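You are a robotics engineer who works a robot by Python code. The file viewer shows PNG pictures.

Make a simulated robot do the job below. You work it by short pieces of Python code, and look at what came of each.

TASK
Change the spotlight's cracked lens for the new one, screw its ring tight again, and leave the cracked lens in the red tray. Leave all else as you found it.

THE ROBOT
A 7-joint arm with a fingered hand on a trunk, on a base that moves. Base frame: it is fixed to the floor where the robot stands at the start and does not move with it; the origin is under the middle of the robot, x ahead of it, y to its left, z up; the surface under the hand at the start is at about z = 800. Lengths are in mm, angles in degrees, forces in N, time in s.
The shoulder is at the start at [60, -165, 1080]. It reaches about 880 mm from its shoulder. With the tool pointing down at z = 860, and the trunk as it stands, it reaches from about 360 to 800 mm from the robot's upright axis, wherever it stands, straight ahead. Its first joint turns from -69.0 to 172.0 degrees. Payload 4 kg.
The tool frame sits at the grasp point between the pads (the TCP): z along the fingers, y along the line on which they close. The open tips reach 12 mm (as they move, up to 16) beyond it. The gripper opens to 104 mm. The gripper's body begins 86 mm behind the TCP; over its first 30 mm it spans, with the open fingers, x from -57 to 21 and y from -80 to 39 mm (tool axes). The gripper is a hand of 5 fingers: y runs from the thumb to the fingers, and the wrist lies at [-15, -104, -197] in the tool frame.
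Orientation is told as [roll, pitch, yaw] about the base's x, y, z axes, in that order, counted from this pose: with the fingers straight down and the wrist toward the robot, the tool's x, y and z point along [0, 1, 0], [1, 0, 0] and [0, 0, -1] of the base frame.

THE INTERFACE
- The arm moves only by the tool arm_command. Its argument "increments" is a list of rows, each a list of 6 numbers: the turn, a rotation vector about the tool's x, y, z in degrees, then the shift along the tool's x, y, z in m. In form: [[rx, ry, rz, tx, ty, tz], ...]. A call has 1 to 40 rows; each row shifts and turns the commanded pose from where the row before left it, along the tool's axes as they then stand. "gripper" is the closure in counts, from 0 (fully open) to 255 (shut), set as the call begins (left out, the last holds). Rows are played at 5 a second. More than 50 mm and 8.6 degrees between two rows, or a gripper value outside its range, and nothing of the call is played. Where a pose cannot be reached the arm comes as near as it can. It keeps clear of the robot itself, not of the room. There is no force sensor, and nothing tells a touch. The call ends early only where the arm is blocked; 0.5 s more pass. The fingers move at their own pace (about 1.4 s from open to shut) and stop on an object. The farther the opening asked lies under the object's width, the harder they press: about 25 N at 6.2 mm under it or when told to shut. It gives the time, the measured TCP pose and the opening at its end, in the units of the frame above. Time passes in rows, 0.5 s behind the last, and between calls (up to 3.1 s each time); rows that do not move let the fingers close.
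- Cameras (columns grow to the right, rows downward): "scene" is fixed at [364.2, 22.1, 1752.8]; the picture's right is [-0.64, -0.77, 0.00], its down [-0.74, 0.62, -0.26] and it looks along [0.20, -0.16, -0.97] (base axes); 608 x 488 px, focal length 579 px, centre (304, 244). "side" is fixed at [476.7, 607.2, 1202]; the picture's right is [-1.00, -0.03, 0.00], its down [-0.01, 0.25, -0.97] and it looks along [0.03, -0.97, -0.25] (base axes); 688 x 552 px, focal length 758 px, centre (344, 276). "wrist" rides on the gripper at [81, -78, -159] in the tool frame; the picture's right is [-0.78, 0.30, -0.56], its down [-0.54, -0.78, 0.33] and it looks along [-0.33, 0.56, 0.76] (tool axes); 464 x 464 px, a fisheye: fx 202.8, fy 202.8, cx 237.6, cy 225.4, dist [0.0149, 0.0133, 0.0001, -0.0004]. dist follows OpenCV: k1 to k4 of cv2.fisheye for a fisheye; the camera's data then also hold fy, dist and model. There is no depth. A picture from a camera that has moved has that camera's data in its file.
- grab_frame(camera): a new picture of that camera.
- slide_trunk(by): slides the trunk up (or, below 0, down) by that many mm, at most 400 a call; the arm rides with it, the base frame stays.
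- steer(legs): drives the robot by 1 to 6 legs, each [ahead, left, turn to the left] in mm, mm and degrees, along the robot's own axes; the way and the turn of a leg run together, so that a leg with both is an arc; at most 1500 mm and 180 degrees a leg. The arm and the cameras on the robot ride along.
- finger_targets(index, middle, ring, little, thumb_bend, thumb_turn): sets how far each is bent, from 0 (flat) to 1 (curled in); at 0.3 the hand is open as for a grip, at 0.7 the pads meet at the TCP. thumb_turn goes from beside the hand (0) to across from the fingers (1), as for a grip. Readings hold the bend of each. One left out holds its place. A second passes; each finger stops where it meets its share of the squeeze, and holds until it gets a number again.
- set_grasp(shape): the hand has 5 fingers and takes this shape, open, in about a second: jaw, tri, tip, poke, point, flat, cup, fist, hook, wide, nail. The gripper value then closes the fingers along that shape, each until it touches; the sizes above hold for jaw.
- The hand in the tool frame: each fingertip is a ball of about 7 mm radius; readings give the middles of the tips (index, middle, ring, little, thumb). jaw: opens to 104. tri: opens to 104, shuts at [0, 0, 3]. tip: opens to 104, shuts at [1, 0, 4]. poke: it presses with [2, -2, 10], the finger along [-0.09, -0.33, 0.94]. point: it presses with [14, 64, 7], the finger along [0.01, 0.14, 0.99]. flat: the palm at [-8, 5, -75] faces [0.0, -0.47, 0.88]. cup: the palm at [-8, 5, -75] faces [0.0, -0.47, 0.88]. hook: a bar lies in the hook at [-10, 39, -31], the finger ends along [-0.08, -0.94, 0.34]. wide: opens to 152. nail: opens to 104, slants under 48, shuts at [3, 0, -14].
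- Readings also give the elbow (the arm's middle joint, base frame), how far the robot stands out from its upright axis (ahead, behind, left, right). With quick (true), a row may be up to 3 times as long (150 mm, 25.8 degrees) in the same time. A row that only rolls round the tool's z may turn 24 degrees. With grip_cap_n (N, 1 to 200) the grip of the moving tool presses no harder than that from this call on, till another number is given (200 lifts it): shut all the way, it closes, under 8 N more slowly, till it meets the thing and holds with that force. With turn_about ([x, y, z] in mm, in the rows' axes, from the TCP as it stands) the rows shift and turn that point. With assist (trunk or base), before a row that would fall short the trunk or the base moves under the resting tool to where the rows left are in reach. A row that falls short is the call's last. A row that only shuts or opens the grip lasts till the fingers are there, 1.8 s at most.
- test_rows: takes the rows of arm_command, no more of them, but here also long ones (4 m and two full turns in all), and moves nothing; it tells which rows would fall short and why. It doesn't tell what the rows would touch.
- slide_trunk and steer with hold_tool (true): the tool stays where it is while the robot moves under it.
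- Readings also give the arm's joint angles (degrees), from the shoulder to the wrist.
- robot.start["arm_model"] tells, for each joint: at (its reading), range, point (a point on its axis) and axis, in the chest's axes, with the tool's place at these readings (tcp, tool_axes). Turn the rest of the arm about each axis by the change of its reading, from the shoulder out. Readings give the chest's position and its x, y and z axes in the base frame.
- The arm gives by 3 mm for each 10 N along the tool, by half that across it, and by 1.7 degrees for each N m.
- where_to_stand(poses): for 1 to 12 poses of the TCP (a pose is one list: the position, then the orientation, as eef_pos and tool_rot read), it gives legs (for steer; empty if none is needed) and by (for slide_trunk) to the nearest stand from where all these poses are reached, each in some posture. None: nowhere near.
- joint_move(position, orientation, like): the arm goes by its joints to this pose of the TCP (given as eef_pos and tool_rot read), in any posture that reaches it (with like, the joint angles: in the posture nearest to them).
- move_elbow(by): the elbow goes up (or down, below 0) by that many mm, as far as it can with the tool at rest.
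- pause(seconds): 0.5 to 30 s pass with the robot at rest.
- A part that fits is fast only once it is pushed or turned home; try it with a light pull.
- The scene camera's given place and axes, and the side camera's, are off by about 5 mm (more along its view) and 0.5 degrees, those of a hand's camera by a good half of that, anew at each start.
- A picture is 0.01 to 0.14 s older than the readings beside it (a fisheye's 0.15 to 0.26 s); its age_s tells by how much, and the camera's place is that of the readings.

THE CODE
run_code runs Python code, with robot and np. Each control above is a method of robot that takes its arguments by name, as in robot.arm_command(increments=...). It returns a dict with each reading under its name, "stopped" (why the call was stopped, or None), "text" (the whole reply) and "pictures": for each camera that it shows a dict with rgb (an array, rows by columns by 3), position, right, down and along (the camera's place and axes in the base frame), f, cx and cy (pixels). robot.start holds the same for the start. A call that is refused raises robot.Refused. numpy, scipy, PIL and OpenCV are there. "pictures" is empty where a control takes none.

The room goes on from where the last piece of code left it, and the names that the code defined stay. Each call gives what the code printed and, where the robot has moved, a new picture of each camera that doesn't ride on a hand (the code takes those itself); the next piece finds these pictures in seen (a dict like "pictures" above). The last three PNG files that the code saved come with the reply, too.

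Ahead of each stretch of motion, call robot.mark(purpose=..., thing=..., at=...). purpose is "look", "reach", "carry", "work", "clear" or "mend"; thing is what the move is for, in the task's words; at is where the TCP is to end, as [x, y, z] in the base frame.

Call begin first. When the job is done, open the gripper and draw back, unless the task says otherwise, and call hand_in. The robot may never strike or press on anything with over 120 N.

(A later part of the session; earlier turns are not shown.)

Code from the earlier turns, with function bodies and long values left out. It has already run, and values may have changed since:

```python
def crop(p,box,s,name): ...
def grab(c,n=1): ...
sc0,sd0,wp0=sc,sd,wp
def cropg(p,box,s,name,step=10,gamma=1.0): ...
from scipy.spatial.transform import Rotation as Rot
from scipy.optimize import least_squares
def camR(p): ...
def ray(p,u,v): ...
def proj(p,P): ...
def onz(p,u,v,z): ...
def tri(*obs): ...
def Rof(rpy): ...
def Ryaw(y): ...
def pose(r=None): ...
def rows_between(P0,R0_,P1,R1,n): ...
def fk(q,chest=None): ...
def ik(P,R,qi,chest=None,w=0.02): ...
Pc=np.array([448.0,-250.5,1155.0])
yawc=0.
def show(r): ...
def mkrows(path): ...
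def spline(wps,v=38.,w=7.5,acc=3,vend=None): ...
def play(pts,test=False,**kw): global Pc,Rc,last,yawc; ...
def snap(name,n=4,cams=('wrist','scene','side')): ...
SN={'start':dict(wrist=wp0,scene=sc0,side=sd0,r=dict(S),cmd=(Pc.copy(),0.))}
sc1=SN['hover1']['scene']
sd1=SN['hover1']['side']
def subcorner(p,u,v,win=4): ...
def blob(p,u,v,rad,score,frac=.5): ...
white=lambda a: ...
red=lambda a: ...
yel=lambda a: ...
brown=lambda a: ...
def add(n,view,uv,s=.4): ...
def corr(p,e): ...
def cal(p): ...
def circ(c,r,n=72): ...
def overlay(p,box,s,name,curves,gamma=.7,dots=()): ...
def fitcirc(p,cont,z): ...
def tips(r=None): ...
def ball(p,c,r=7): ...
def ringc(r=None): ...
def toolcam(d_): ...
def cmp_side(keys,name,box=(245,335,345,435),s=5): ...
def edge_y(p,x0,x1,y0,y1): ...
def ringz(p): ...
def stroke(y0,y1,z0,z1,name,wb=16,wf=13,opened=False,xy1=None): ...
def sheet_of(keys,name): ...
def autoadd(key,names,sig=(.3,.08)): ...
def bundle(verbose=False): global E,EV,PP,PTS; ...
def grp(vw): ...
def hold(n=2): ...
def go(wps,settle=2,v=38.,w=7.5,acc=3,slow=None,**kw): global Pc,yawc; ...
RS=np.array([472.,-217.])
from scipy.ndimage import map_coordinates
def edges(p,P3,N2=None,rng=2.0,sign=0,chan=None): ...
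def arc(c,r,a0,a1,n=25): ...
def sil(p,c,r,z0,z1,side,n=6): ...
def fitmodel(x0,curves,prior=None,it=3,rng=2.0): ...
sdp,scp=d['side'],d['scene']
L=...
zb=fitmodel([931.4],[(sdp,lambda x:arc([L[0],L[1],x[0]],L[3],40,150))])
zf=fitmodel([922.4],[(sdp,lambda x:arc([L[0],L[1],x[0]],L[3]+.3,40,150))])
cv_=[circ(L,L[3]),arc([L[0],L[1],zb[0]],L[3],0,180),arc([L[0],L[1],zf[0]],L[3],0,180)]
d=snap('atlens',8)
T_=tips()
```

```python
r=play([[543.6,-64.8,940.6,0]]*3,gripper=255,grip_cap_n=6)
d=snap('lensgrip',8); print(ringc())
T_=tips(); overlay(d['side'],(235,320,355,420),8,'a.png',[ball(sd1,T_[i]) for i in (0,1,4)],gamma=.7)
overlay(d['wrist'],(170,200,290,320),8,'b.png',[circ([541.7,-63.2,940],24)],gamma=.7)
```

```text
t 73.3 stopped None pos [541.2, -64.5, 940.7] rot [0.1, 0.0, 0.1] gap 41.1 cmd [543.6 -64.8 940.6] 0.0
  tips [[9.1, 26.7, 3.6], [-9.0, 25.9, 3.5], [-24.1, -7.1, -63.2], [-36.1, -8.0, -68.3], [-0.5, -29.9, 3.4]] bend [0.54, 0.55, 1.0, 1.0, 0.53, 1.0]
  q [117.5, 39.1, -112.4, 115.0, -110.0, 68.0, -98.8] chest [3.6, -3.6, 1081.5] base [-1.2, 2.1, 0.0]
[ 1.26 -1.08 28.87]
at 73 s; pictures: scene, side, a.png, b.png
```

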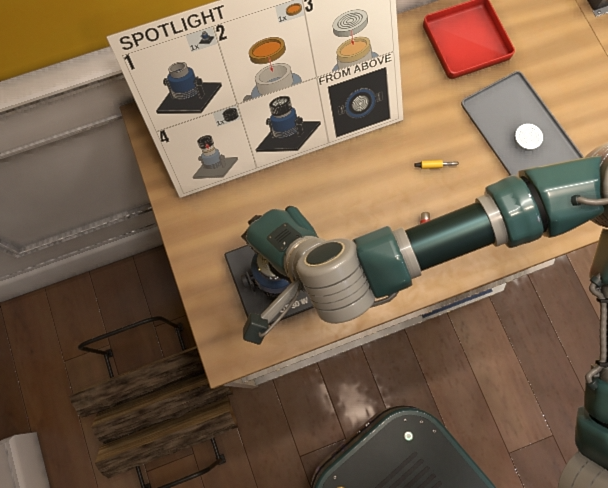

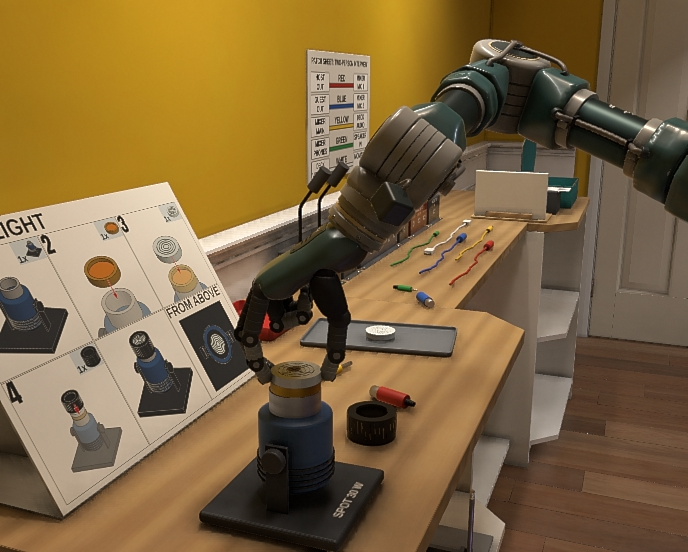

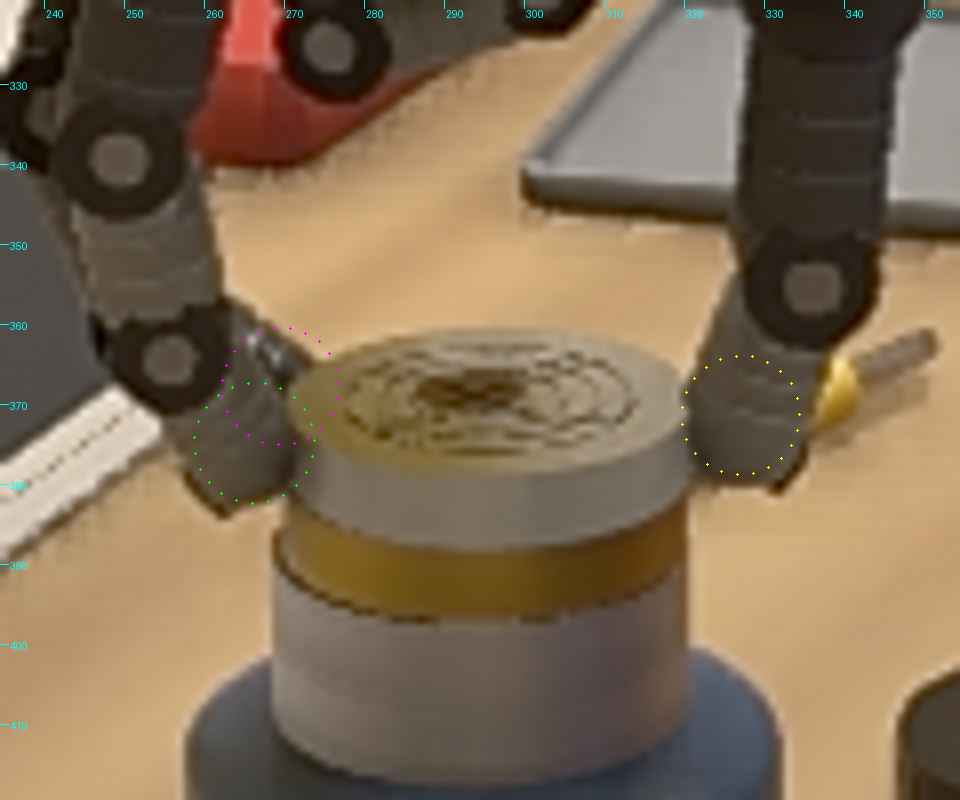

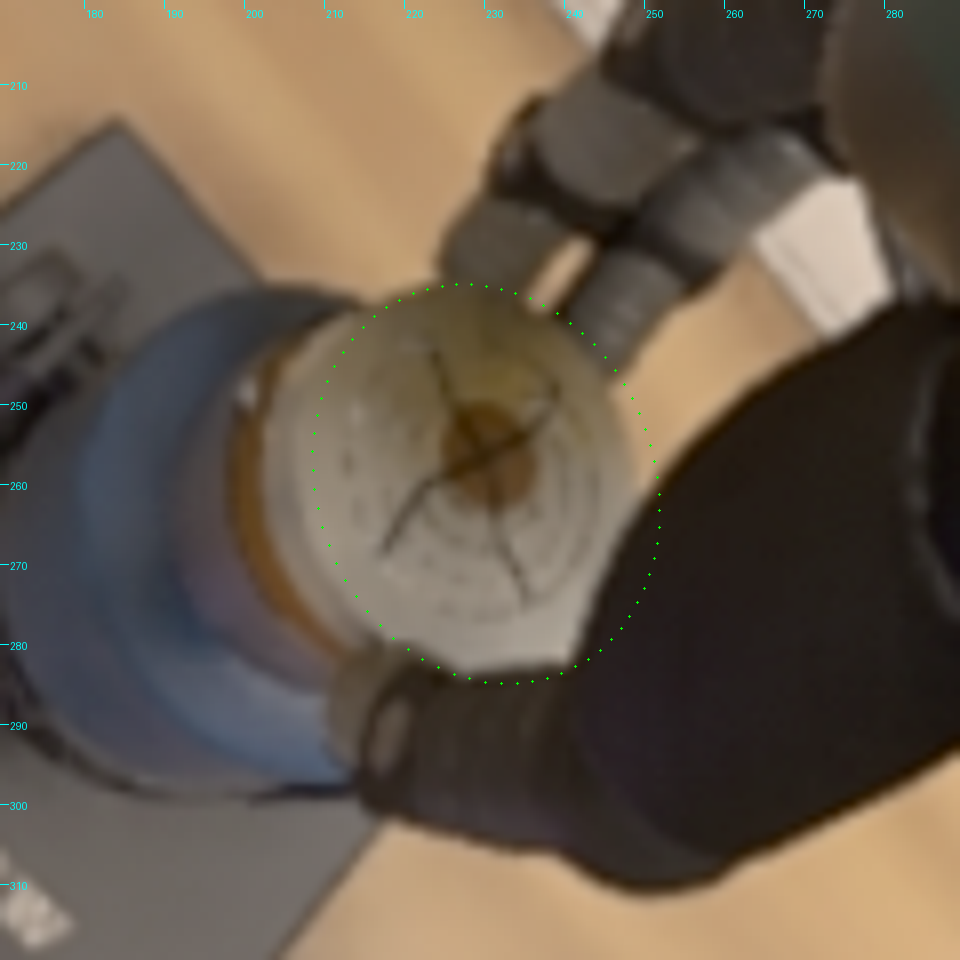

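```python
robot.mark(purpose='carry',thing="the cracked lens to the red tray",at=[665,-625,815])
r=play([[543.6,-64.8,z,0] for z in (942.5,946,952,960,968,972,972)])
d=snap('lenslift',8); print(ringc())
cropg(d['side'],(235,305,355,420),8,'a.png',gamma=.7)
cropg(d['wrist'],(160,200,290,320),8,'b.png',gamma=.7)
qs,qd=cal(sc1),cal(sd0)
print(tri((qs,450,75),(qd,270,327)),tri((qs,513,49),(qd,302,306.5)))
for uv in ((423,20),(450,75),(513,49),(468,35)): print(onz(qs,*uv,826),onz(qs,*uv,803))
```

```text
t 74.8 stopped None pos [541.2, -63.9, 972.5] rot [0.2, 0.1, 0.1] gap 40.7 cmd [543.6 -64.8 972. ] 0.0
  tips [[9.1, 26.7, 3.6], [-9.0, 25.9, 3.5], [-24.5, -3.6, -66.8], [-37.7, -6.5, -70.9], [-0.7, -31.2, 3.2]] bend [0.55, 0.55, 1.0, 1.0, 0.53, 1.0]
  q [120.1, 39.3, -110.1, 113.6, -105.5, 70.0, -102.0] chest [3.1, -3.3, 1081.5] base [-1.2, 2.1, 0.0]
[ 1.29 -1.76 29.51]
(array([ 625.73, -529.13,  828.27]), [array([-0.4, -0.5]), array([0.7, 0.2])]) (array([ 588.36, -653.83,  825.75]), [array([0.6, 0.7]), array([-1. , -0.2])])
[ 739.25 -570.58  826.  ] [ 748.5 -585.3  803. ]
[ 625.26 -530.38  826.  ] [ 631.68 -544.1   803.  ]
[ 590.12 -653.89  826.  ] [ 595.67 -670.67  803.  ]
[ 663.36 -611.83  826.  ] [ 670.73 -627.57  803.  ]
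at 75 s; pictures: scene, side, a.png, b.png
```

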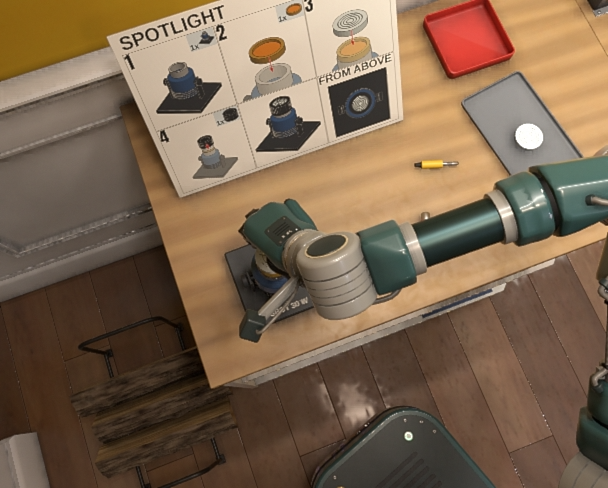

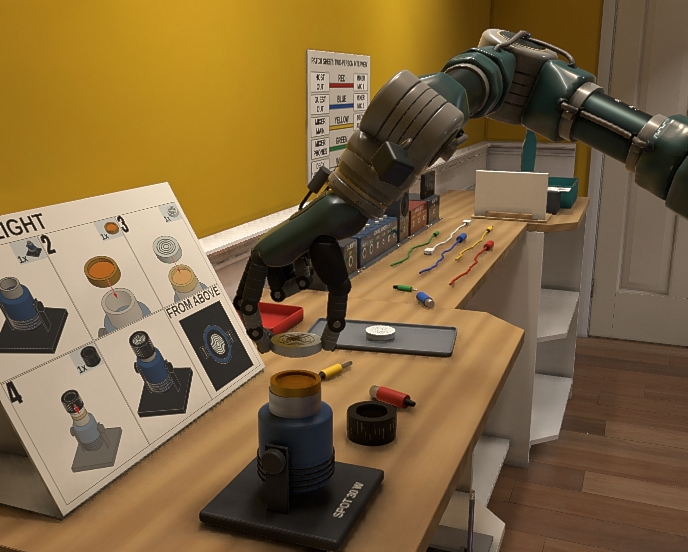

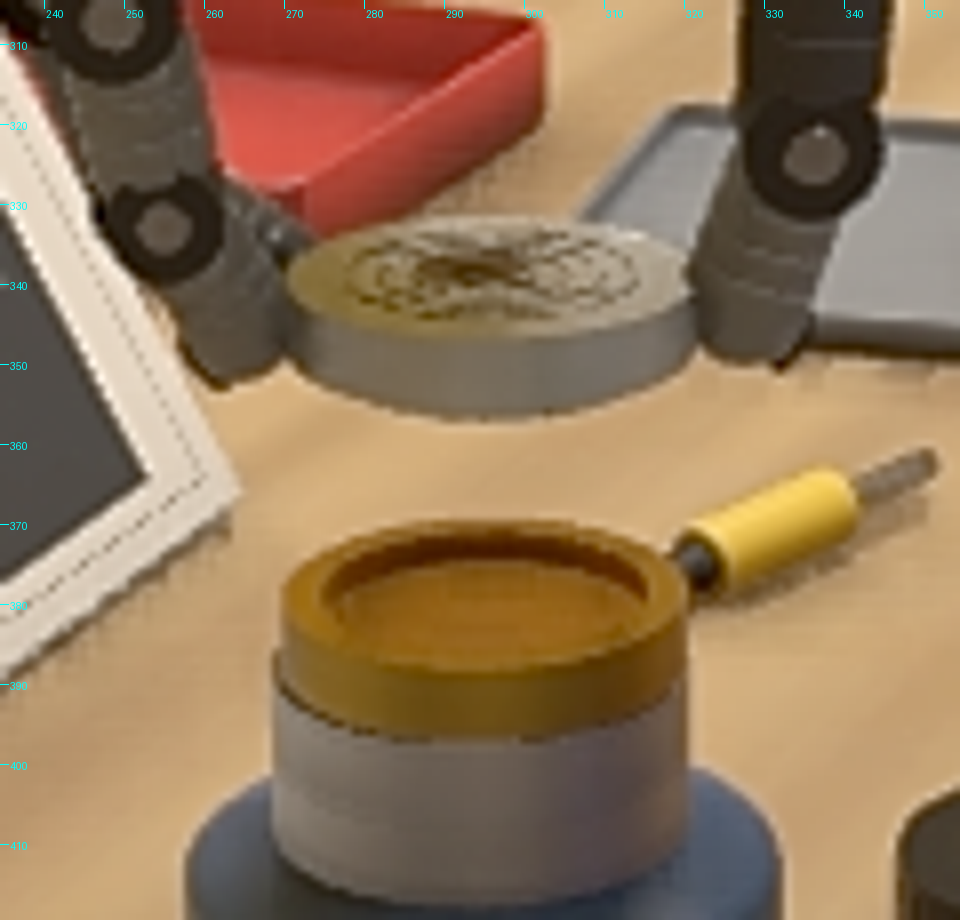

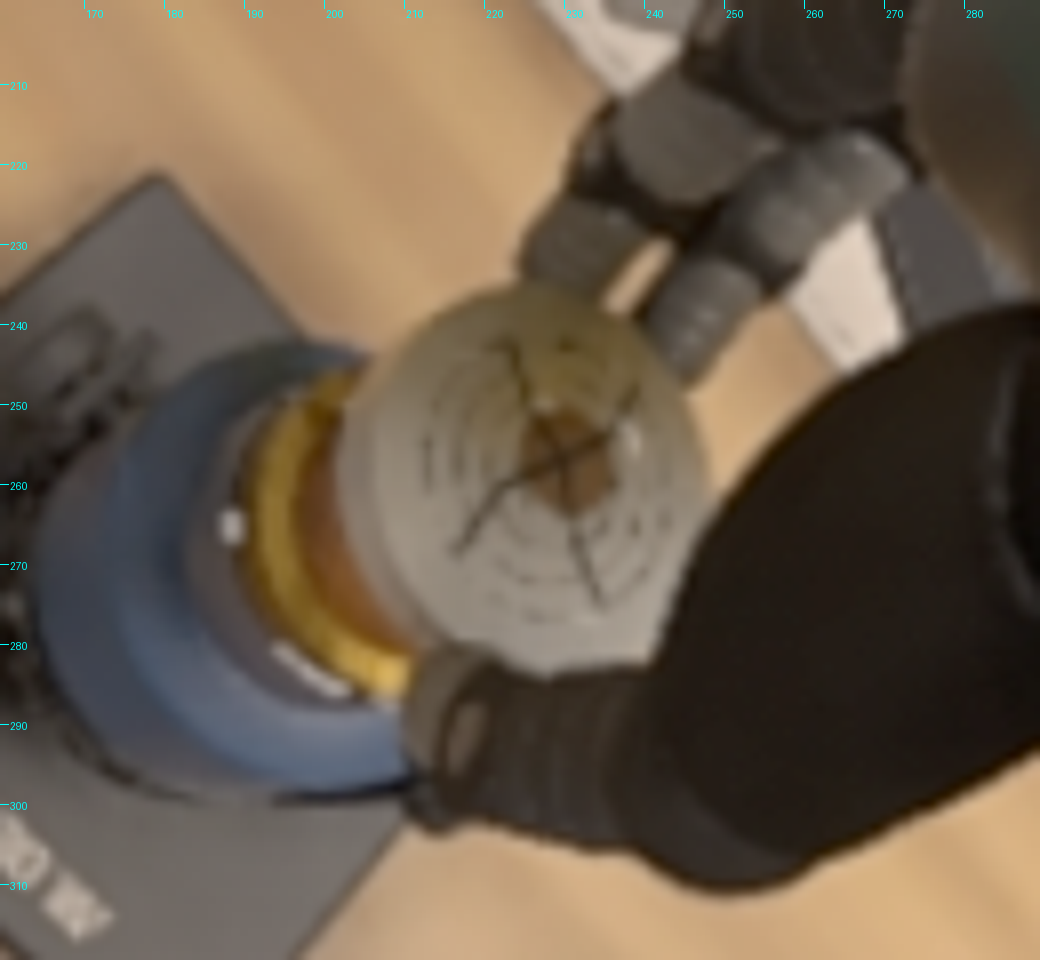

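```python
RT=np.array([662.,-615.])
r=go([[540,-330,965,-22],[590,-550,915,-30],[*RT,875,-30],[*RT,824,-30]],v=36,slow=([*RT,815.5,-30],4.5),settle=1)
if r:
    d=snap('reddown',6)
    cropg(d['side'],(200,230,340,350),7,'a.png',gamma=.7)
    cropg(d['wrist'],(120,150,330,350),5,'b.png',gamma=.7)
```

```text
t 80.7 stopped None pos [660.4, -612.0, 815.9] rot [0.1, 0.0, -29.8] gap 40.4 cmd [ 662.  -615.   815.5] -30.0
  tips [[9.1, 26.7, 3.6], [-8.8, 24.8, 3.5], [-24.5, -3.6, -66.8], [-37.7, -6.5, -70.9], [-0.7, -31.2, 3.2]] bend [0.55, 0.56, 1.0, 1.0, 0.53, 1.0]
  q [88.3, 53.5, -106.2, 31.1, -81.1, 43.3, -170.8] chest [2.3, -4.3, 1079.7] base [-1.2, 2.1, 0.0]
at 81 s; pictures: scene, side, a.png, b.png
```

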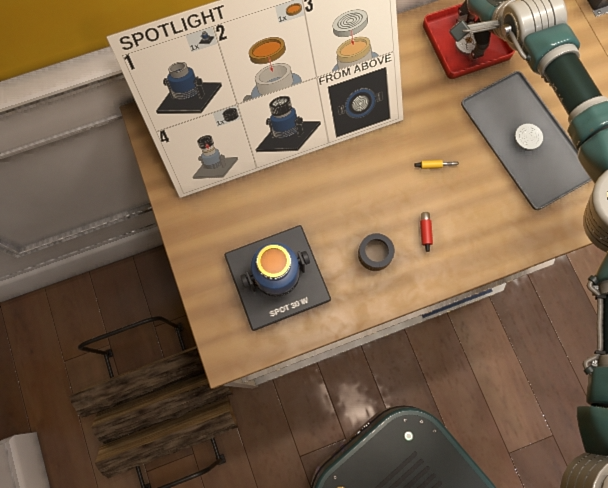

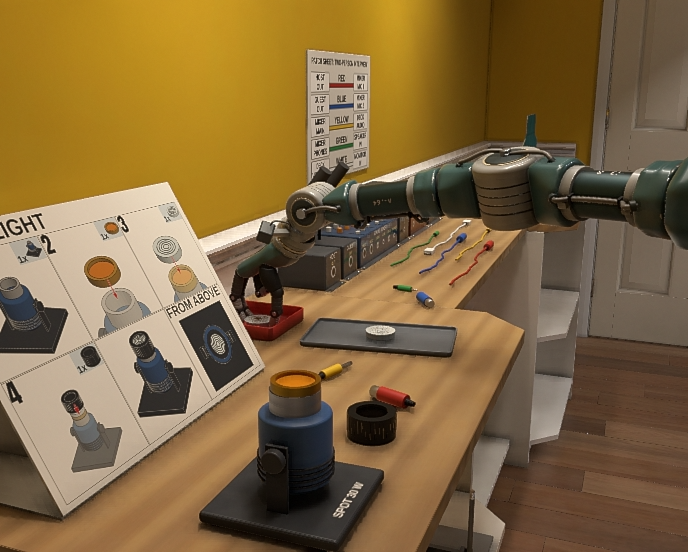

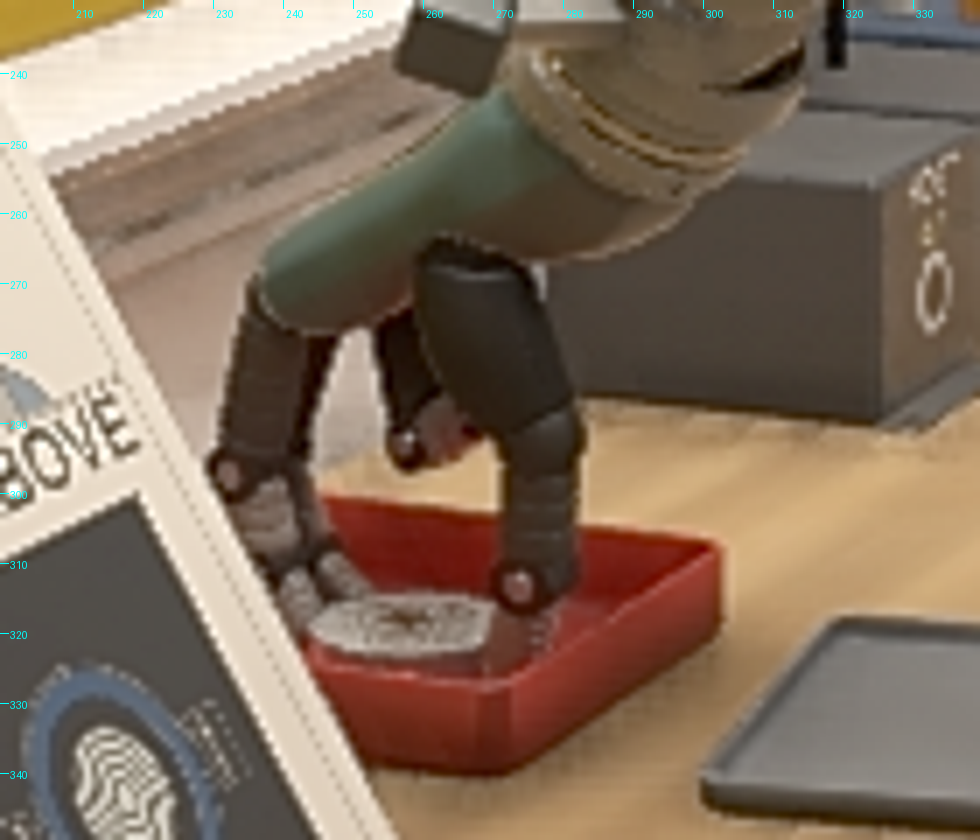

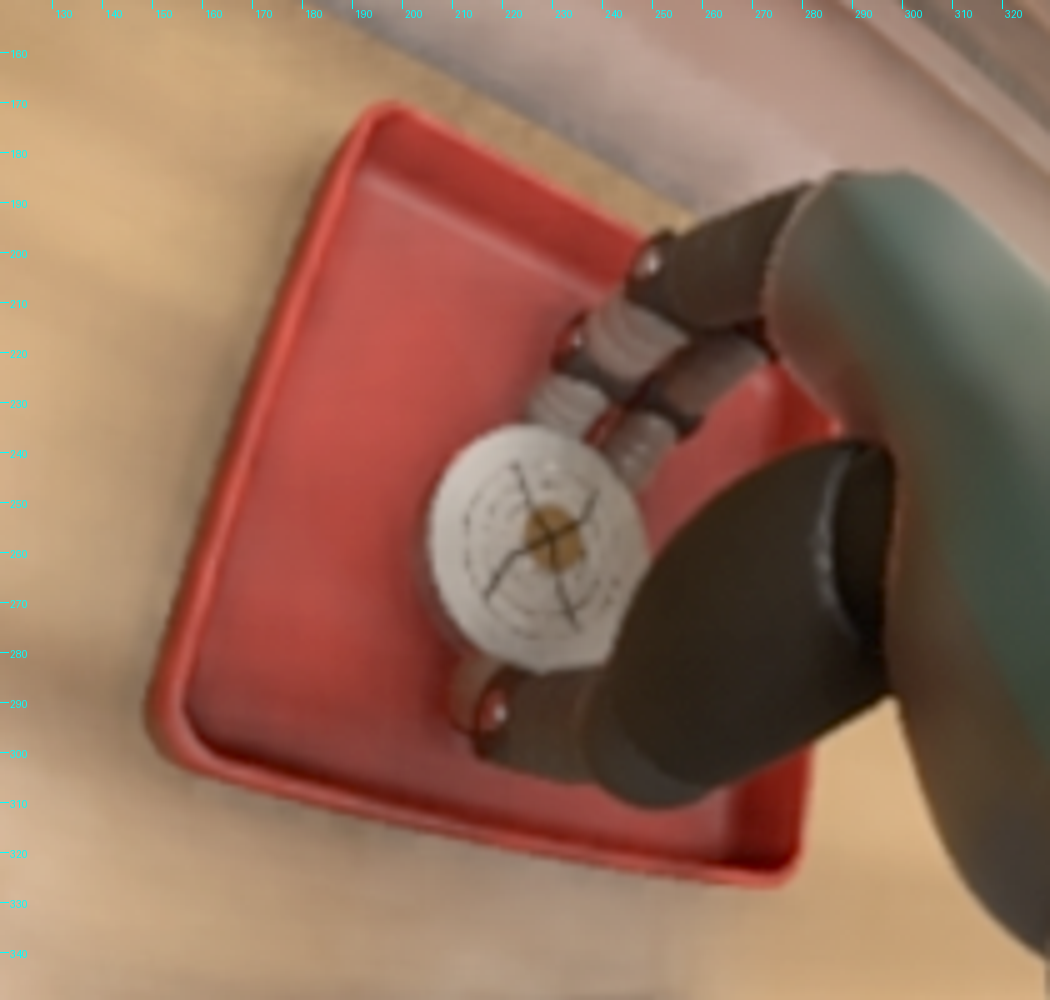

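```python
r=play([[*RT,813.2,-30]])
robot.mark(purpose='clear',thing="the cracked lens",at=[662,-615,870])
r=play(hold(1),gripper=100)
d=snap('redopen',10)
sdp,scp=d['side'],d['scene']
FI=fitmodel([541.3,-63,931,24.2,19.5],[(scp,lambda x:arc(x,x[3],-110,60,30)),(scp,lambda x:arc(x,x[4],0,360,40)),(sdp,lambda x:arc(x,x[3],210,330)),(sdp,lambda x:arc(x,x[3],30,160)),
   (sdp,lambda x:sil(sdp,x,x[3],x[2]-7,x[2]-1,-1)),(sdp,lambda x:sil(sdp,x,x[3],x[2]-7,x[2]-1,1))])
NL=fitmodel([452.6,-560.4,815,24],[(sc1,lambda x:arc(x,x[3],0,360,50)),(sd0,lambda x:arc(x,x[3],0,360,50))])
zb=fitmodel([806],[(sd0,lambda x:arc([NL[0],NL[1],x[0]],NL[3],40,150))])
overlay(scp,(240,230,310,300),13,'a.png',[circ(FI,FI[3]),circ(FI,FI[4]),circ([542.5,-62.1,922],25)],gamma=1)
overlay(sdp,(350,310,410,350),16,'b.png',[circ(NL,NL[3]),arc([NL[0],NL[1],zb[0]],NL[3],0,180)],gamma=1)
cropg(d['wrist'],(0,0,464,464),2,'c.png',step=50,gamma=.8)
```

```text
t 81.3 stopped None pos [660.4, -611.6, 815.8] rot [0.1, 0.0, -29.8] gap 40.8 cmd [ 662.  -615.   813.2] -30.0
  tips [[9.1, 26.7, 3.6], [-8.8, 24.8, 3.5], [-24.5, -3.6, -66.8], [-37.7, -6.5, -70.9], [-0.7, -31.2, 3.2]] bend [0.55, 0.56, 1.0, 1.0, 0.53, 1.0]
  q [88.0, 53.2, -105.9, 30.5, -80.7, 43.3, -171.3] chest [2.2, -3.5, 1079.7] base [-1.2, 2.1, 0.0]
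t 82.8 stopped None pos [661.4, -614.2, 815.4] rot [0.0, -0.2, -29.9] gap 70.8 cmd [ 662.  -615.   813.2] -30.0
  tips [[8.5, 43.1, 3.8], [-7.8, 43.1, 3.5], [-24.9, -7.1, -55.8], [-35.5, -7.2, -63.5], [0.0, -43.3, 3.0]] bend [0.42, 0.43, 0.95, 0.97, 0.43, 0.99]
  q [87.9, 53.3, -106.0, 30.7, -80.9, 42.9, -171.0] chest [2.3, -3.4, 1079.5] base [-1.2, 2.1, 0.0]
fit [542.46 -62.41 930.8   24.4   19.19] +- [0.09 0.11 0.09 0.09 0.1 ] [(0.04, 0.17), (0.02, 0.17), (-0.1, 0.27), (-0.14, 0.5), (1.14, 0.45), (0.5, 0.26)]
fit [ 452.59 -559.92  815.35   24.31] +- [0.11 0.19 0.15 0.08] [(0.03, 0.1), (0.03, 0.24)]
fit [806.28] +- [0.19] [(0.02, 0.57)]
at 83 s; pictures: scene, side, a.png, b.png, c.png
```

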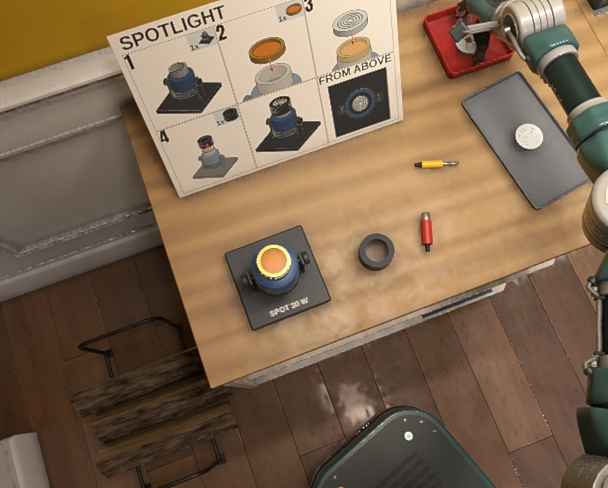

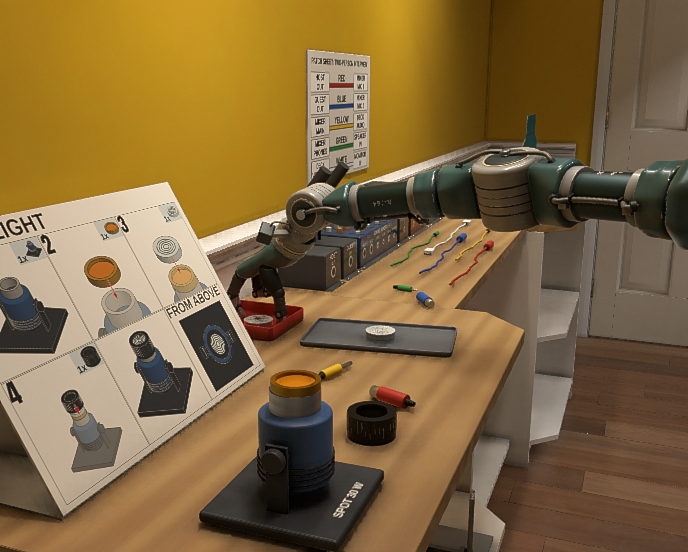

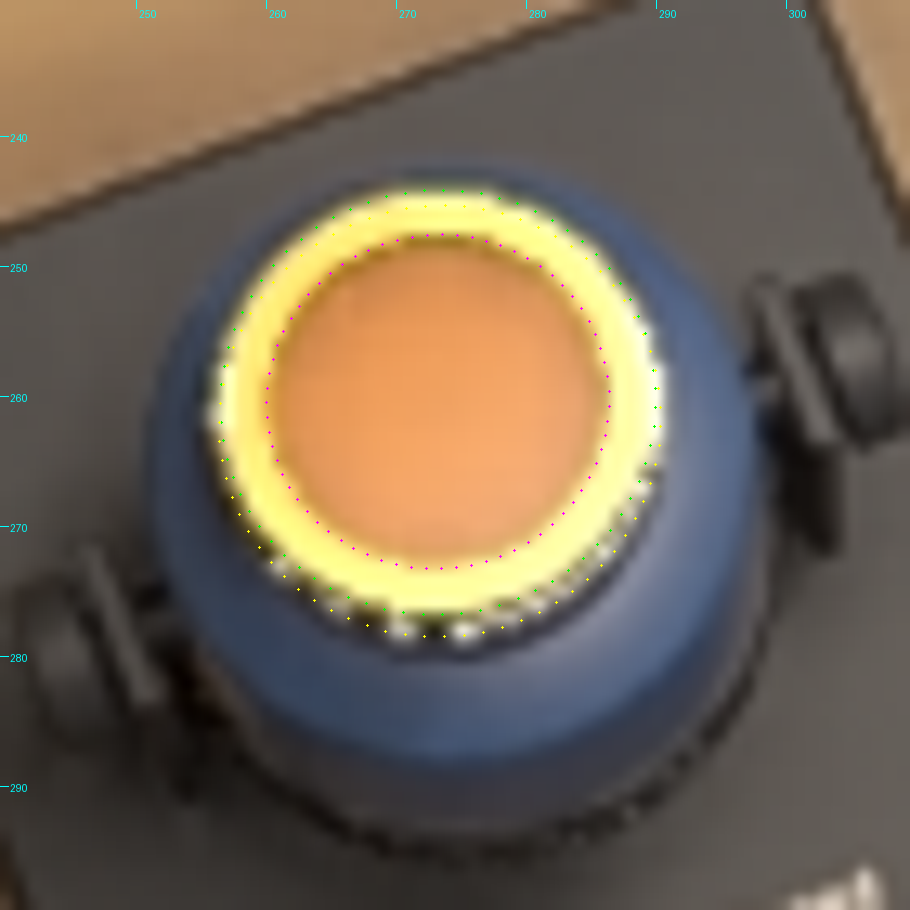

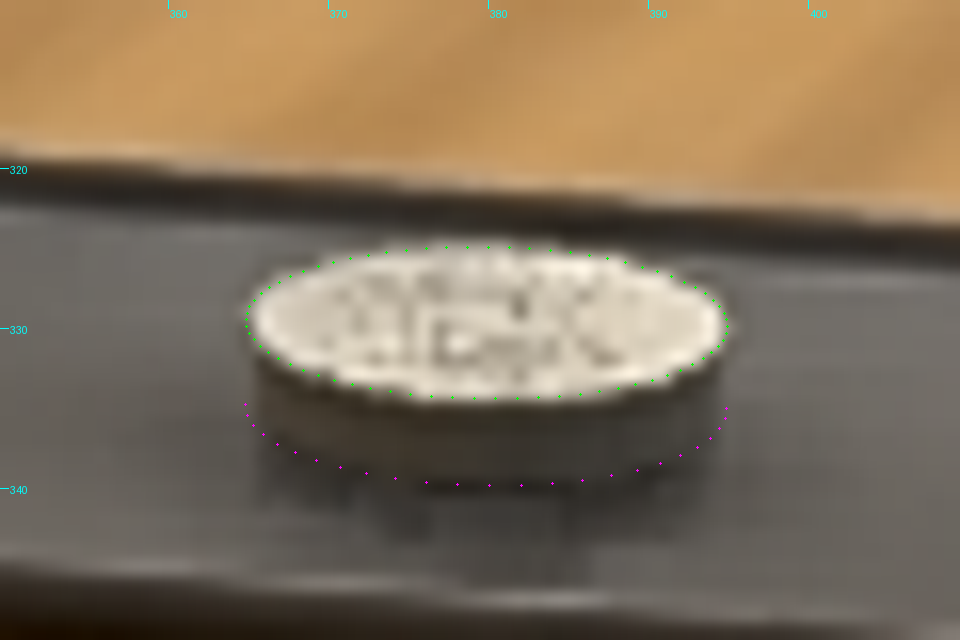

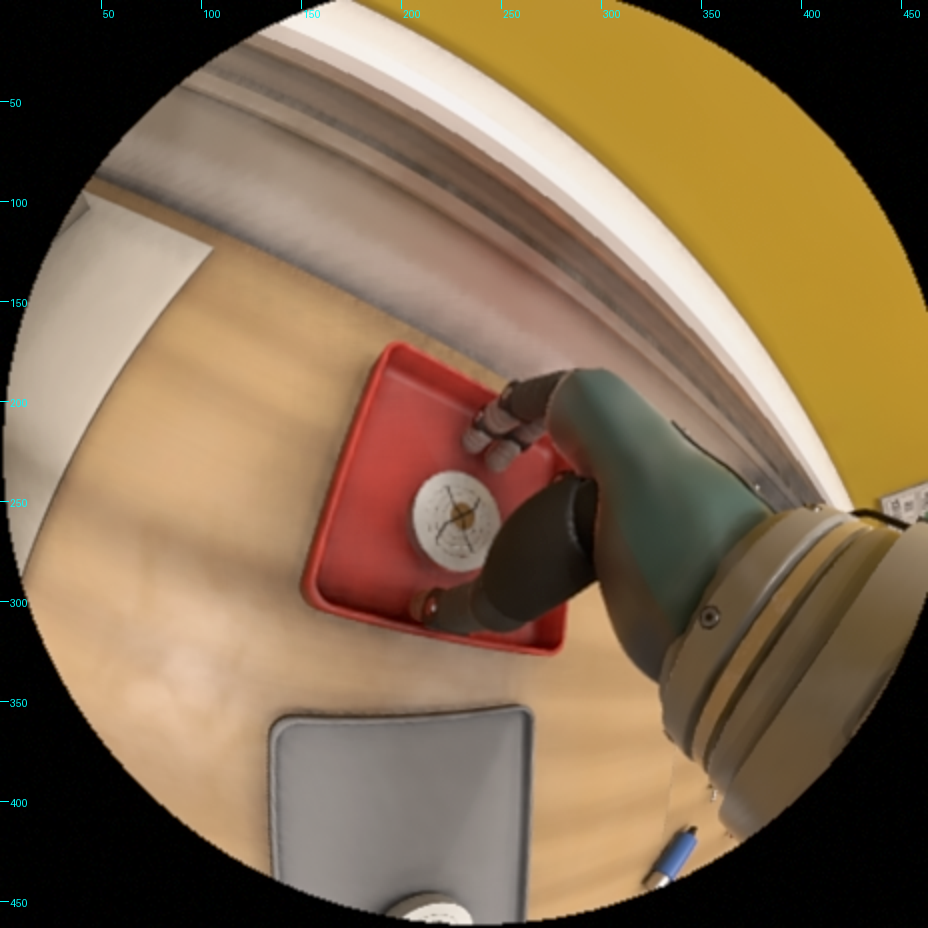

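```python
robot.mark(purpose='reach',thing="the new lens",at=[453,-560,816])
NP=np.array([454.,-561.5])
r=go([[660,-614,868,-33],[*NP,868,-38],[*NP,828,-38]],v=32,slow=([*NP,819,-38],4.5),settle=2)
if r:
    d=snap('atnew',8)
    T_=tips(); overlay(d['side'],(330,280,430,360),10,'a.png',[ball(sd1,T_[i]) for i in (0,1,4)],gamma=.8)
    overlay(d['wrist'],(170,200,290,320),8,'b.png',[circ(NL,24)],gamma=1)
```

```text
t 86.9 stopped None pos [451.7, -560.8, 819.5] rot [-0.1, 0.1, -38.0] gap 62.9 cmd [ 454.  -561.5  819. ] -38.0
  tips [[8.9, 39.4, 3.6], [-9.3, 39.0, 3.9], [-24.5, -7.2, -54.7], [-36.0, -7.5, -62.4], [-0.6, -39.5, 2.8]] bend [0.46, 0.46, 0.95, 0.96, 0.46, 1.0]
  q [103.5, 96.5, -112.2, 99.7, -122.2, 56.0, -127.3] chest [0.9, -5.0, 1080.1] base [-1.2, 2.1, 0.0]
at 87 s; pictures: scene, side, a.png, b.png
```

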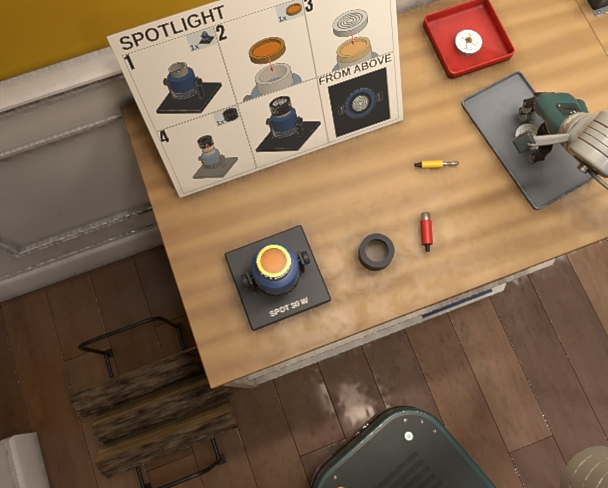

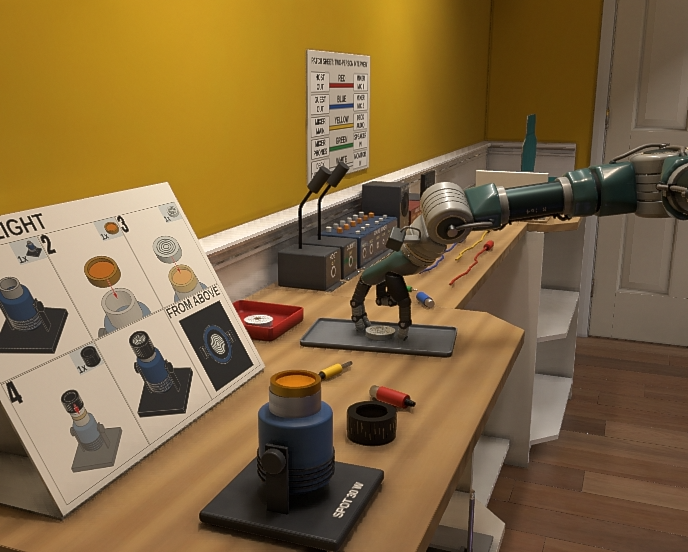

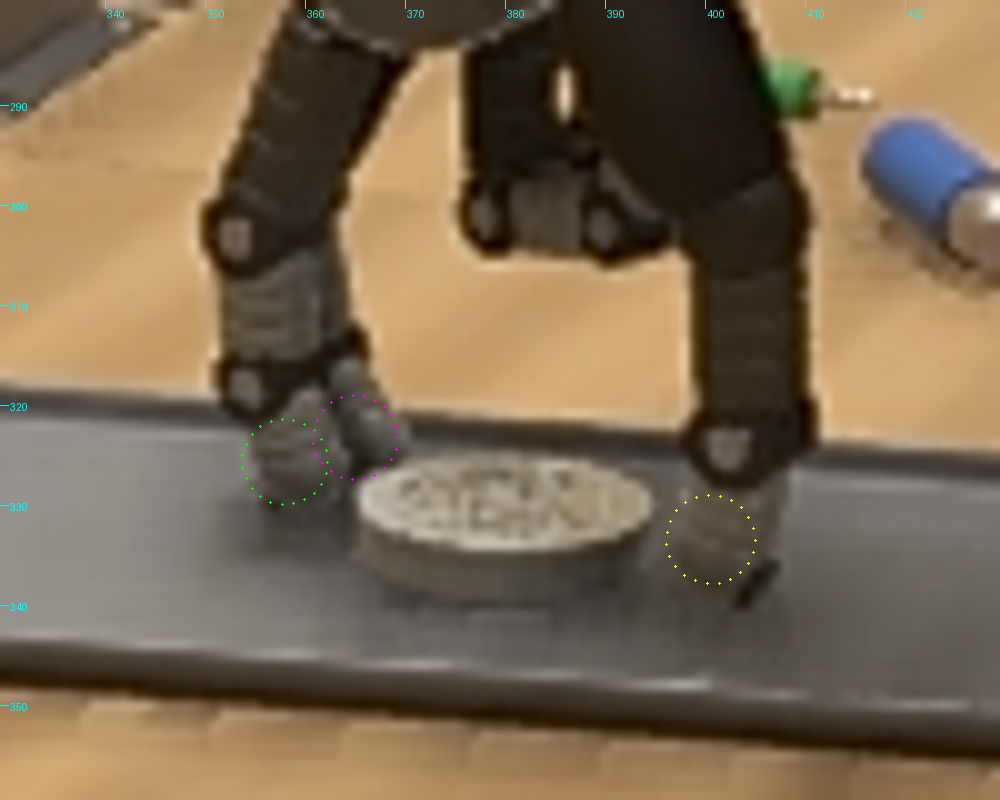

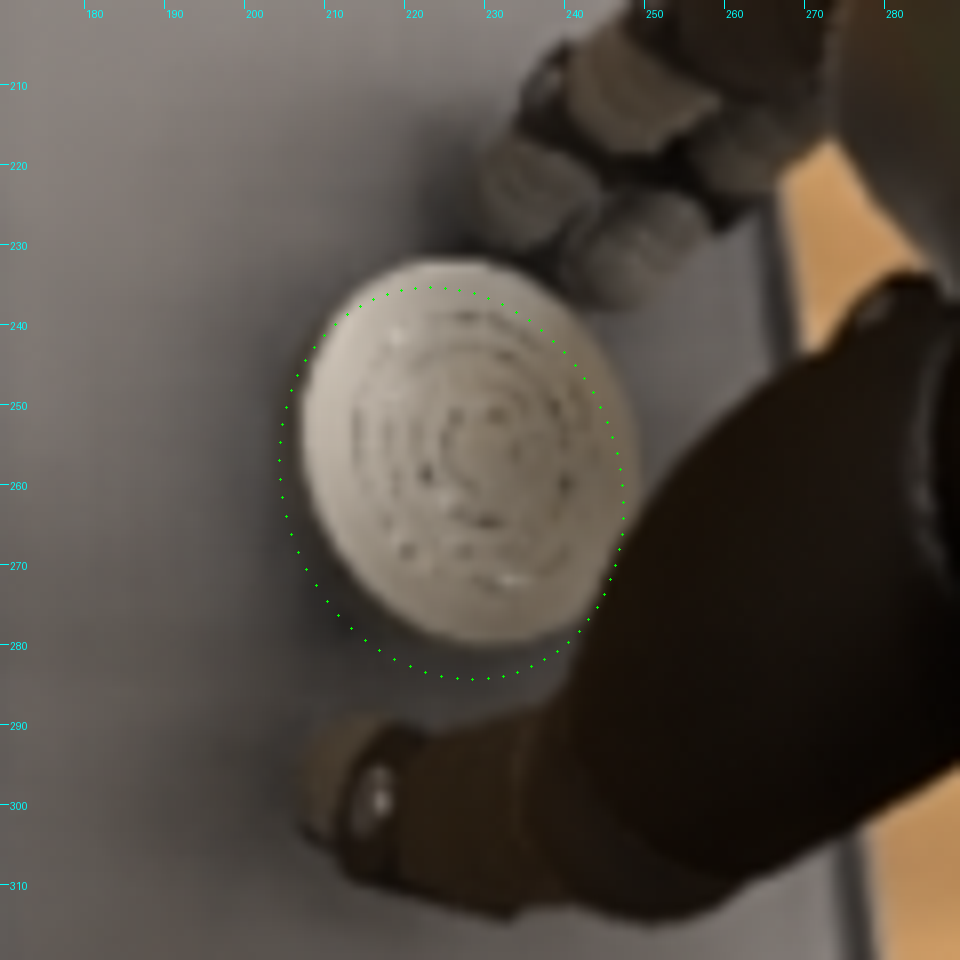

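```python
tc=[toolcam(v) for v in SN.values()]
TCP_=np.mean([t[0] for t in tc],0); TCR=Rot.from_matrix(np.array([t[1] for t in tc])).mean().as_matrix(); print(TCP_,np.std([t[0] for t in tc],0),TCR)
def intool(p):
    q=dict(p); q['position']=TCP_.copy(); q['right'],q['down'],q['along']=TCR; return q
def toolfit(key,x0,arcs,r=24.,zs=10,rng=3):
    p=intool(SN[key]['wrist'])
    return fitmodel(x0,[(p,(lambda x,a=a:arc(x,r,*a))) for a in arcs],prior=[10,10,zs],rng=rng)
a=toolfit('reddown',[1,-1,1],[(-70,70),(110,200)],zs=.01); a2=toolfit('reddown',[1,-1,1],[(-70,70),(110,200)])
b=toolfit('atnew',[0,3,4.2],[(-110,70),(70,190)],zs=.01); b2=toolfit('atnew',[0,3,4.2],[(-110,70),(70,190)])
overlay(intool(SN['reddown']['wrist']),(190,220,270,300),10,'a.png',[circ(a,24)],gamma=1)
overlay(intool(SN['atnew']['wrist']),(190,220,270,300),10,'b.png',[circ(b,24)],gamma=1)
P,R=pose(); print(P+R@b, P+R@b2)
```

```text
[  81.28  -78.26 -159.23] [0.96 1.17 0.8 ] [[-0.78  0.3  -0.56]
 [-0.53 -0.78  0.33]
 [-0.33  0.56  0.76]]
fit [ 2.5  -1.24  1.  ] +- [0.08 0.12 0.01] [(0.02, 0.16), (0.11, 0.77)]
fit [ 2.49 -1.24  1.  ] +- [0.22 0.37 0.6 ] [(0.02, 0.16), (0.12, 0.79)]
fit [1.25 4.25 4.2 ] +- [0.09 0.08 0.01] [(0.01, 0.1), (0.0, 0.46)]
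fit [1.25 4.25 4.21] +- [0.18 0.24 0.44] [(0.01, 0.1), (-0.0, 0.46)]
[ 455.81 -562.43  815.29] [ 455.81 -562.44  815.28]
at 87 s; pictures: a.png, b.png
```

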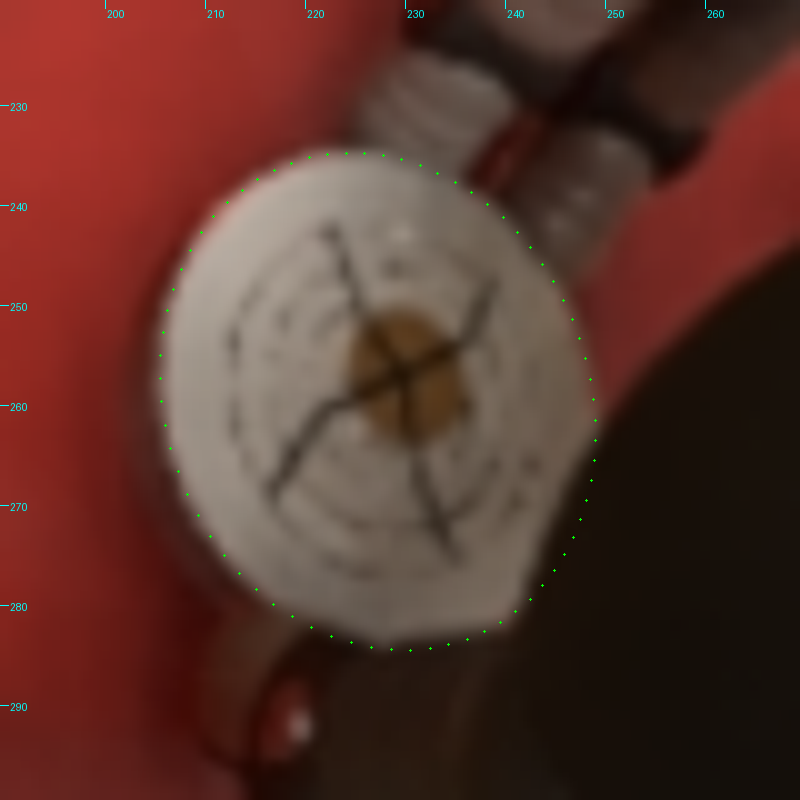

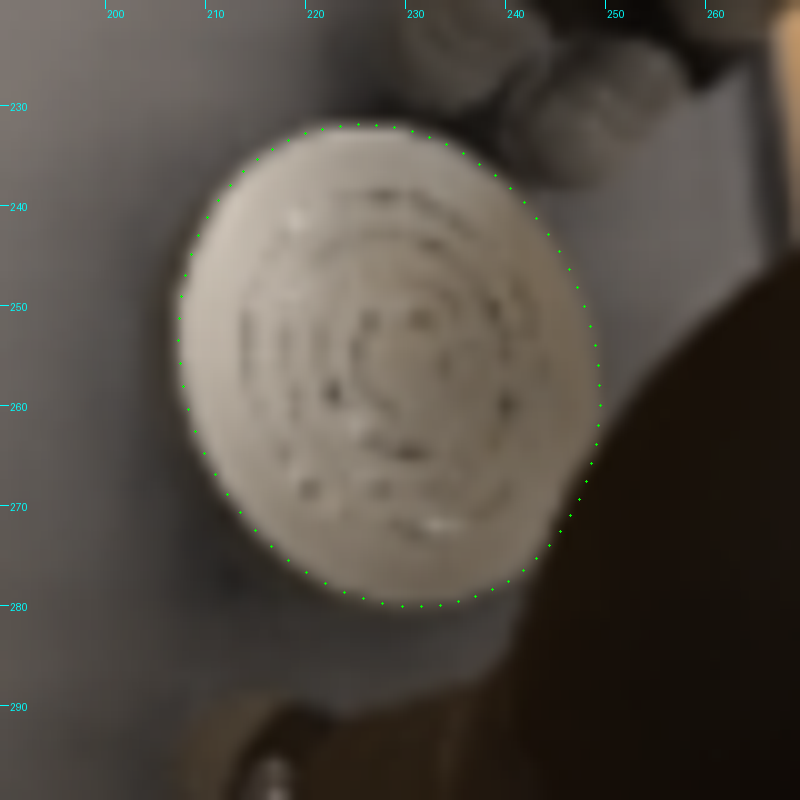

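```python
r=play([[456.6,-563.1,817.6,-38],[457.6,-563.7,815.6,-38],[457.6,-563.7,815.6,-38]])
d=snap('atnew2',4)
b=toolfit('atnew2',[1,0,1],[(-110,70),(70,190)],zs=.01)
r=play(hold(2),gripper=255,grip_cap_n=7)
d=snap('newgrip',8); print(ringc())
b=toolfit('newgrip',[1,0,1],[(-70,70),(110,200)],zs=.01)
T_=tips(); overlay(d['side'],(330,280,430,360),10,'a.png',[ball(sd1,T_[i]) for i in (0,1,4)],gamma=.8)
overlay(intool(d['wrist']),(170,200,290,320),8,'b.png',[circ(b,24)],gamma=1)
```

```text
t 87.5 stopped None pos [455.4, -563.6, 816.3] rot [-0.1, 0.1, -38.0] gap 62.9 cmd [ 457.6 -563.7  815.6] -38.0
  tips [[8.9, 39.4, 3.6], [-9.3, 39.0, 3.9], [-24.5, -7.2, -54.7], [-36.0, -7.5, -62.4], [-0.6, -39.5, 2.8]] bend [0.46, 0.46, 0.95, 0.96, 0.46, 1.0]
  q [103.1, 95.6, -112.5, 98.5, -121.9, 55.2, -127.3] chest [1.0, -4.9, 1080.1] base [-1.2, 2.1, 0.0]
fit [ 1.21 -1.33  1.  ] +- [0.1  0.1  0.01] [(0.11, 0.15), (0.47, 0.58)]
t 89.0 stopped None pos [455.1, -563.7, 816.1] rot [-0.1, 0.1, -38.0] gap 42.4 cmd [ 457.6 -563.7  815.6] -38.0
  tips [[8.8, 26.6, 3.8], [-8.9, 27.1, 4.2], [-25.0, -6.2, -57.6], [-36.5, -8.0, -64.4], [-0.5, -30.4, 2.8]] bend [0.55, 0.55, 0.97, 0.98, 0.53, 1.0]
  q [103.1, 95.7, -112.5, 98.6, -122.0, 55.2, -127.2] chest [0.9, -5.0, 1080.1] base [-1.2, 2.1, 0.0]
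[-0.84 -1.09 29.32]
fit [ 1.1  -1.64  1.  ] +- [0.09 0.11 0.01] [(0.05, 0.14), (0.35, 0.87)]
at 89 s; pictures: scene, side, a.png, b.png
```

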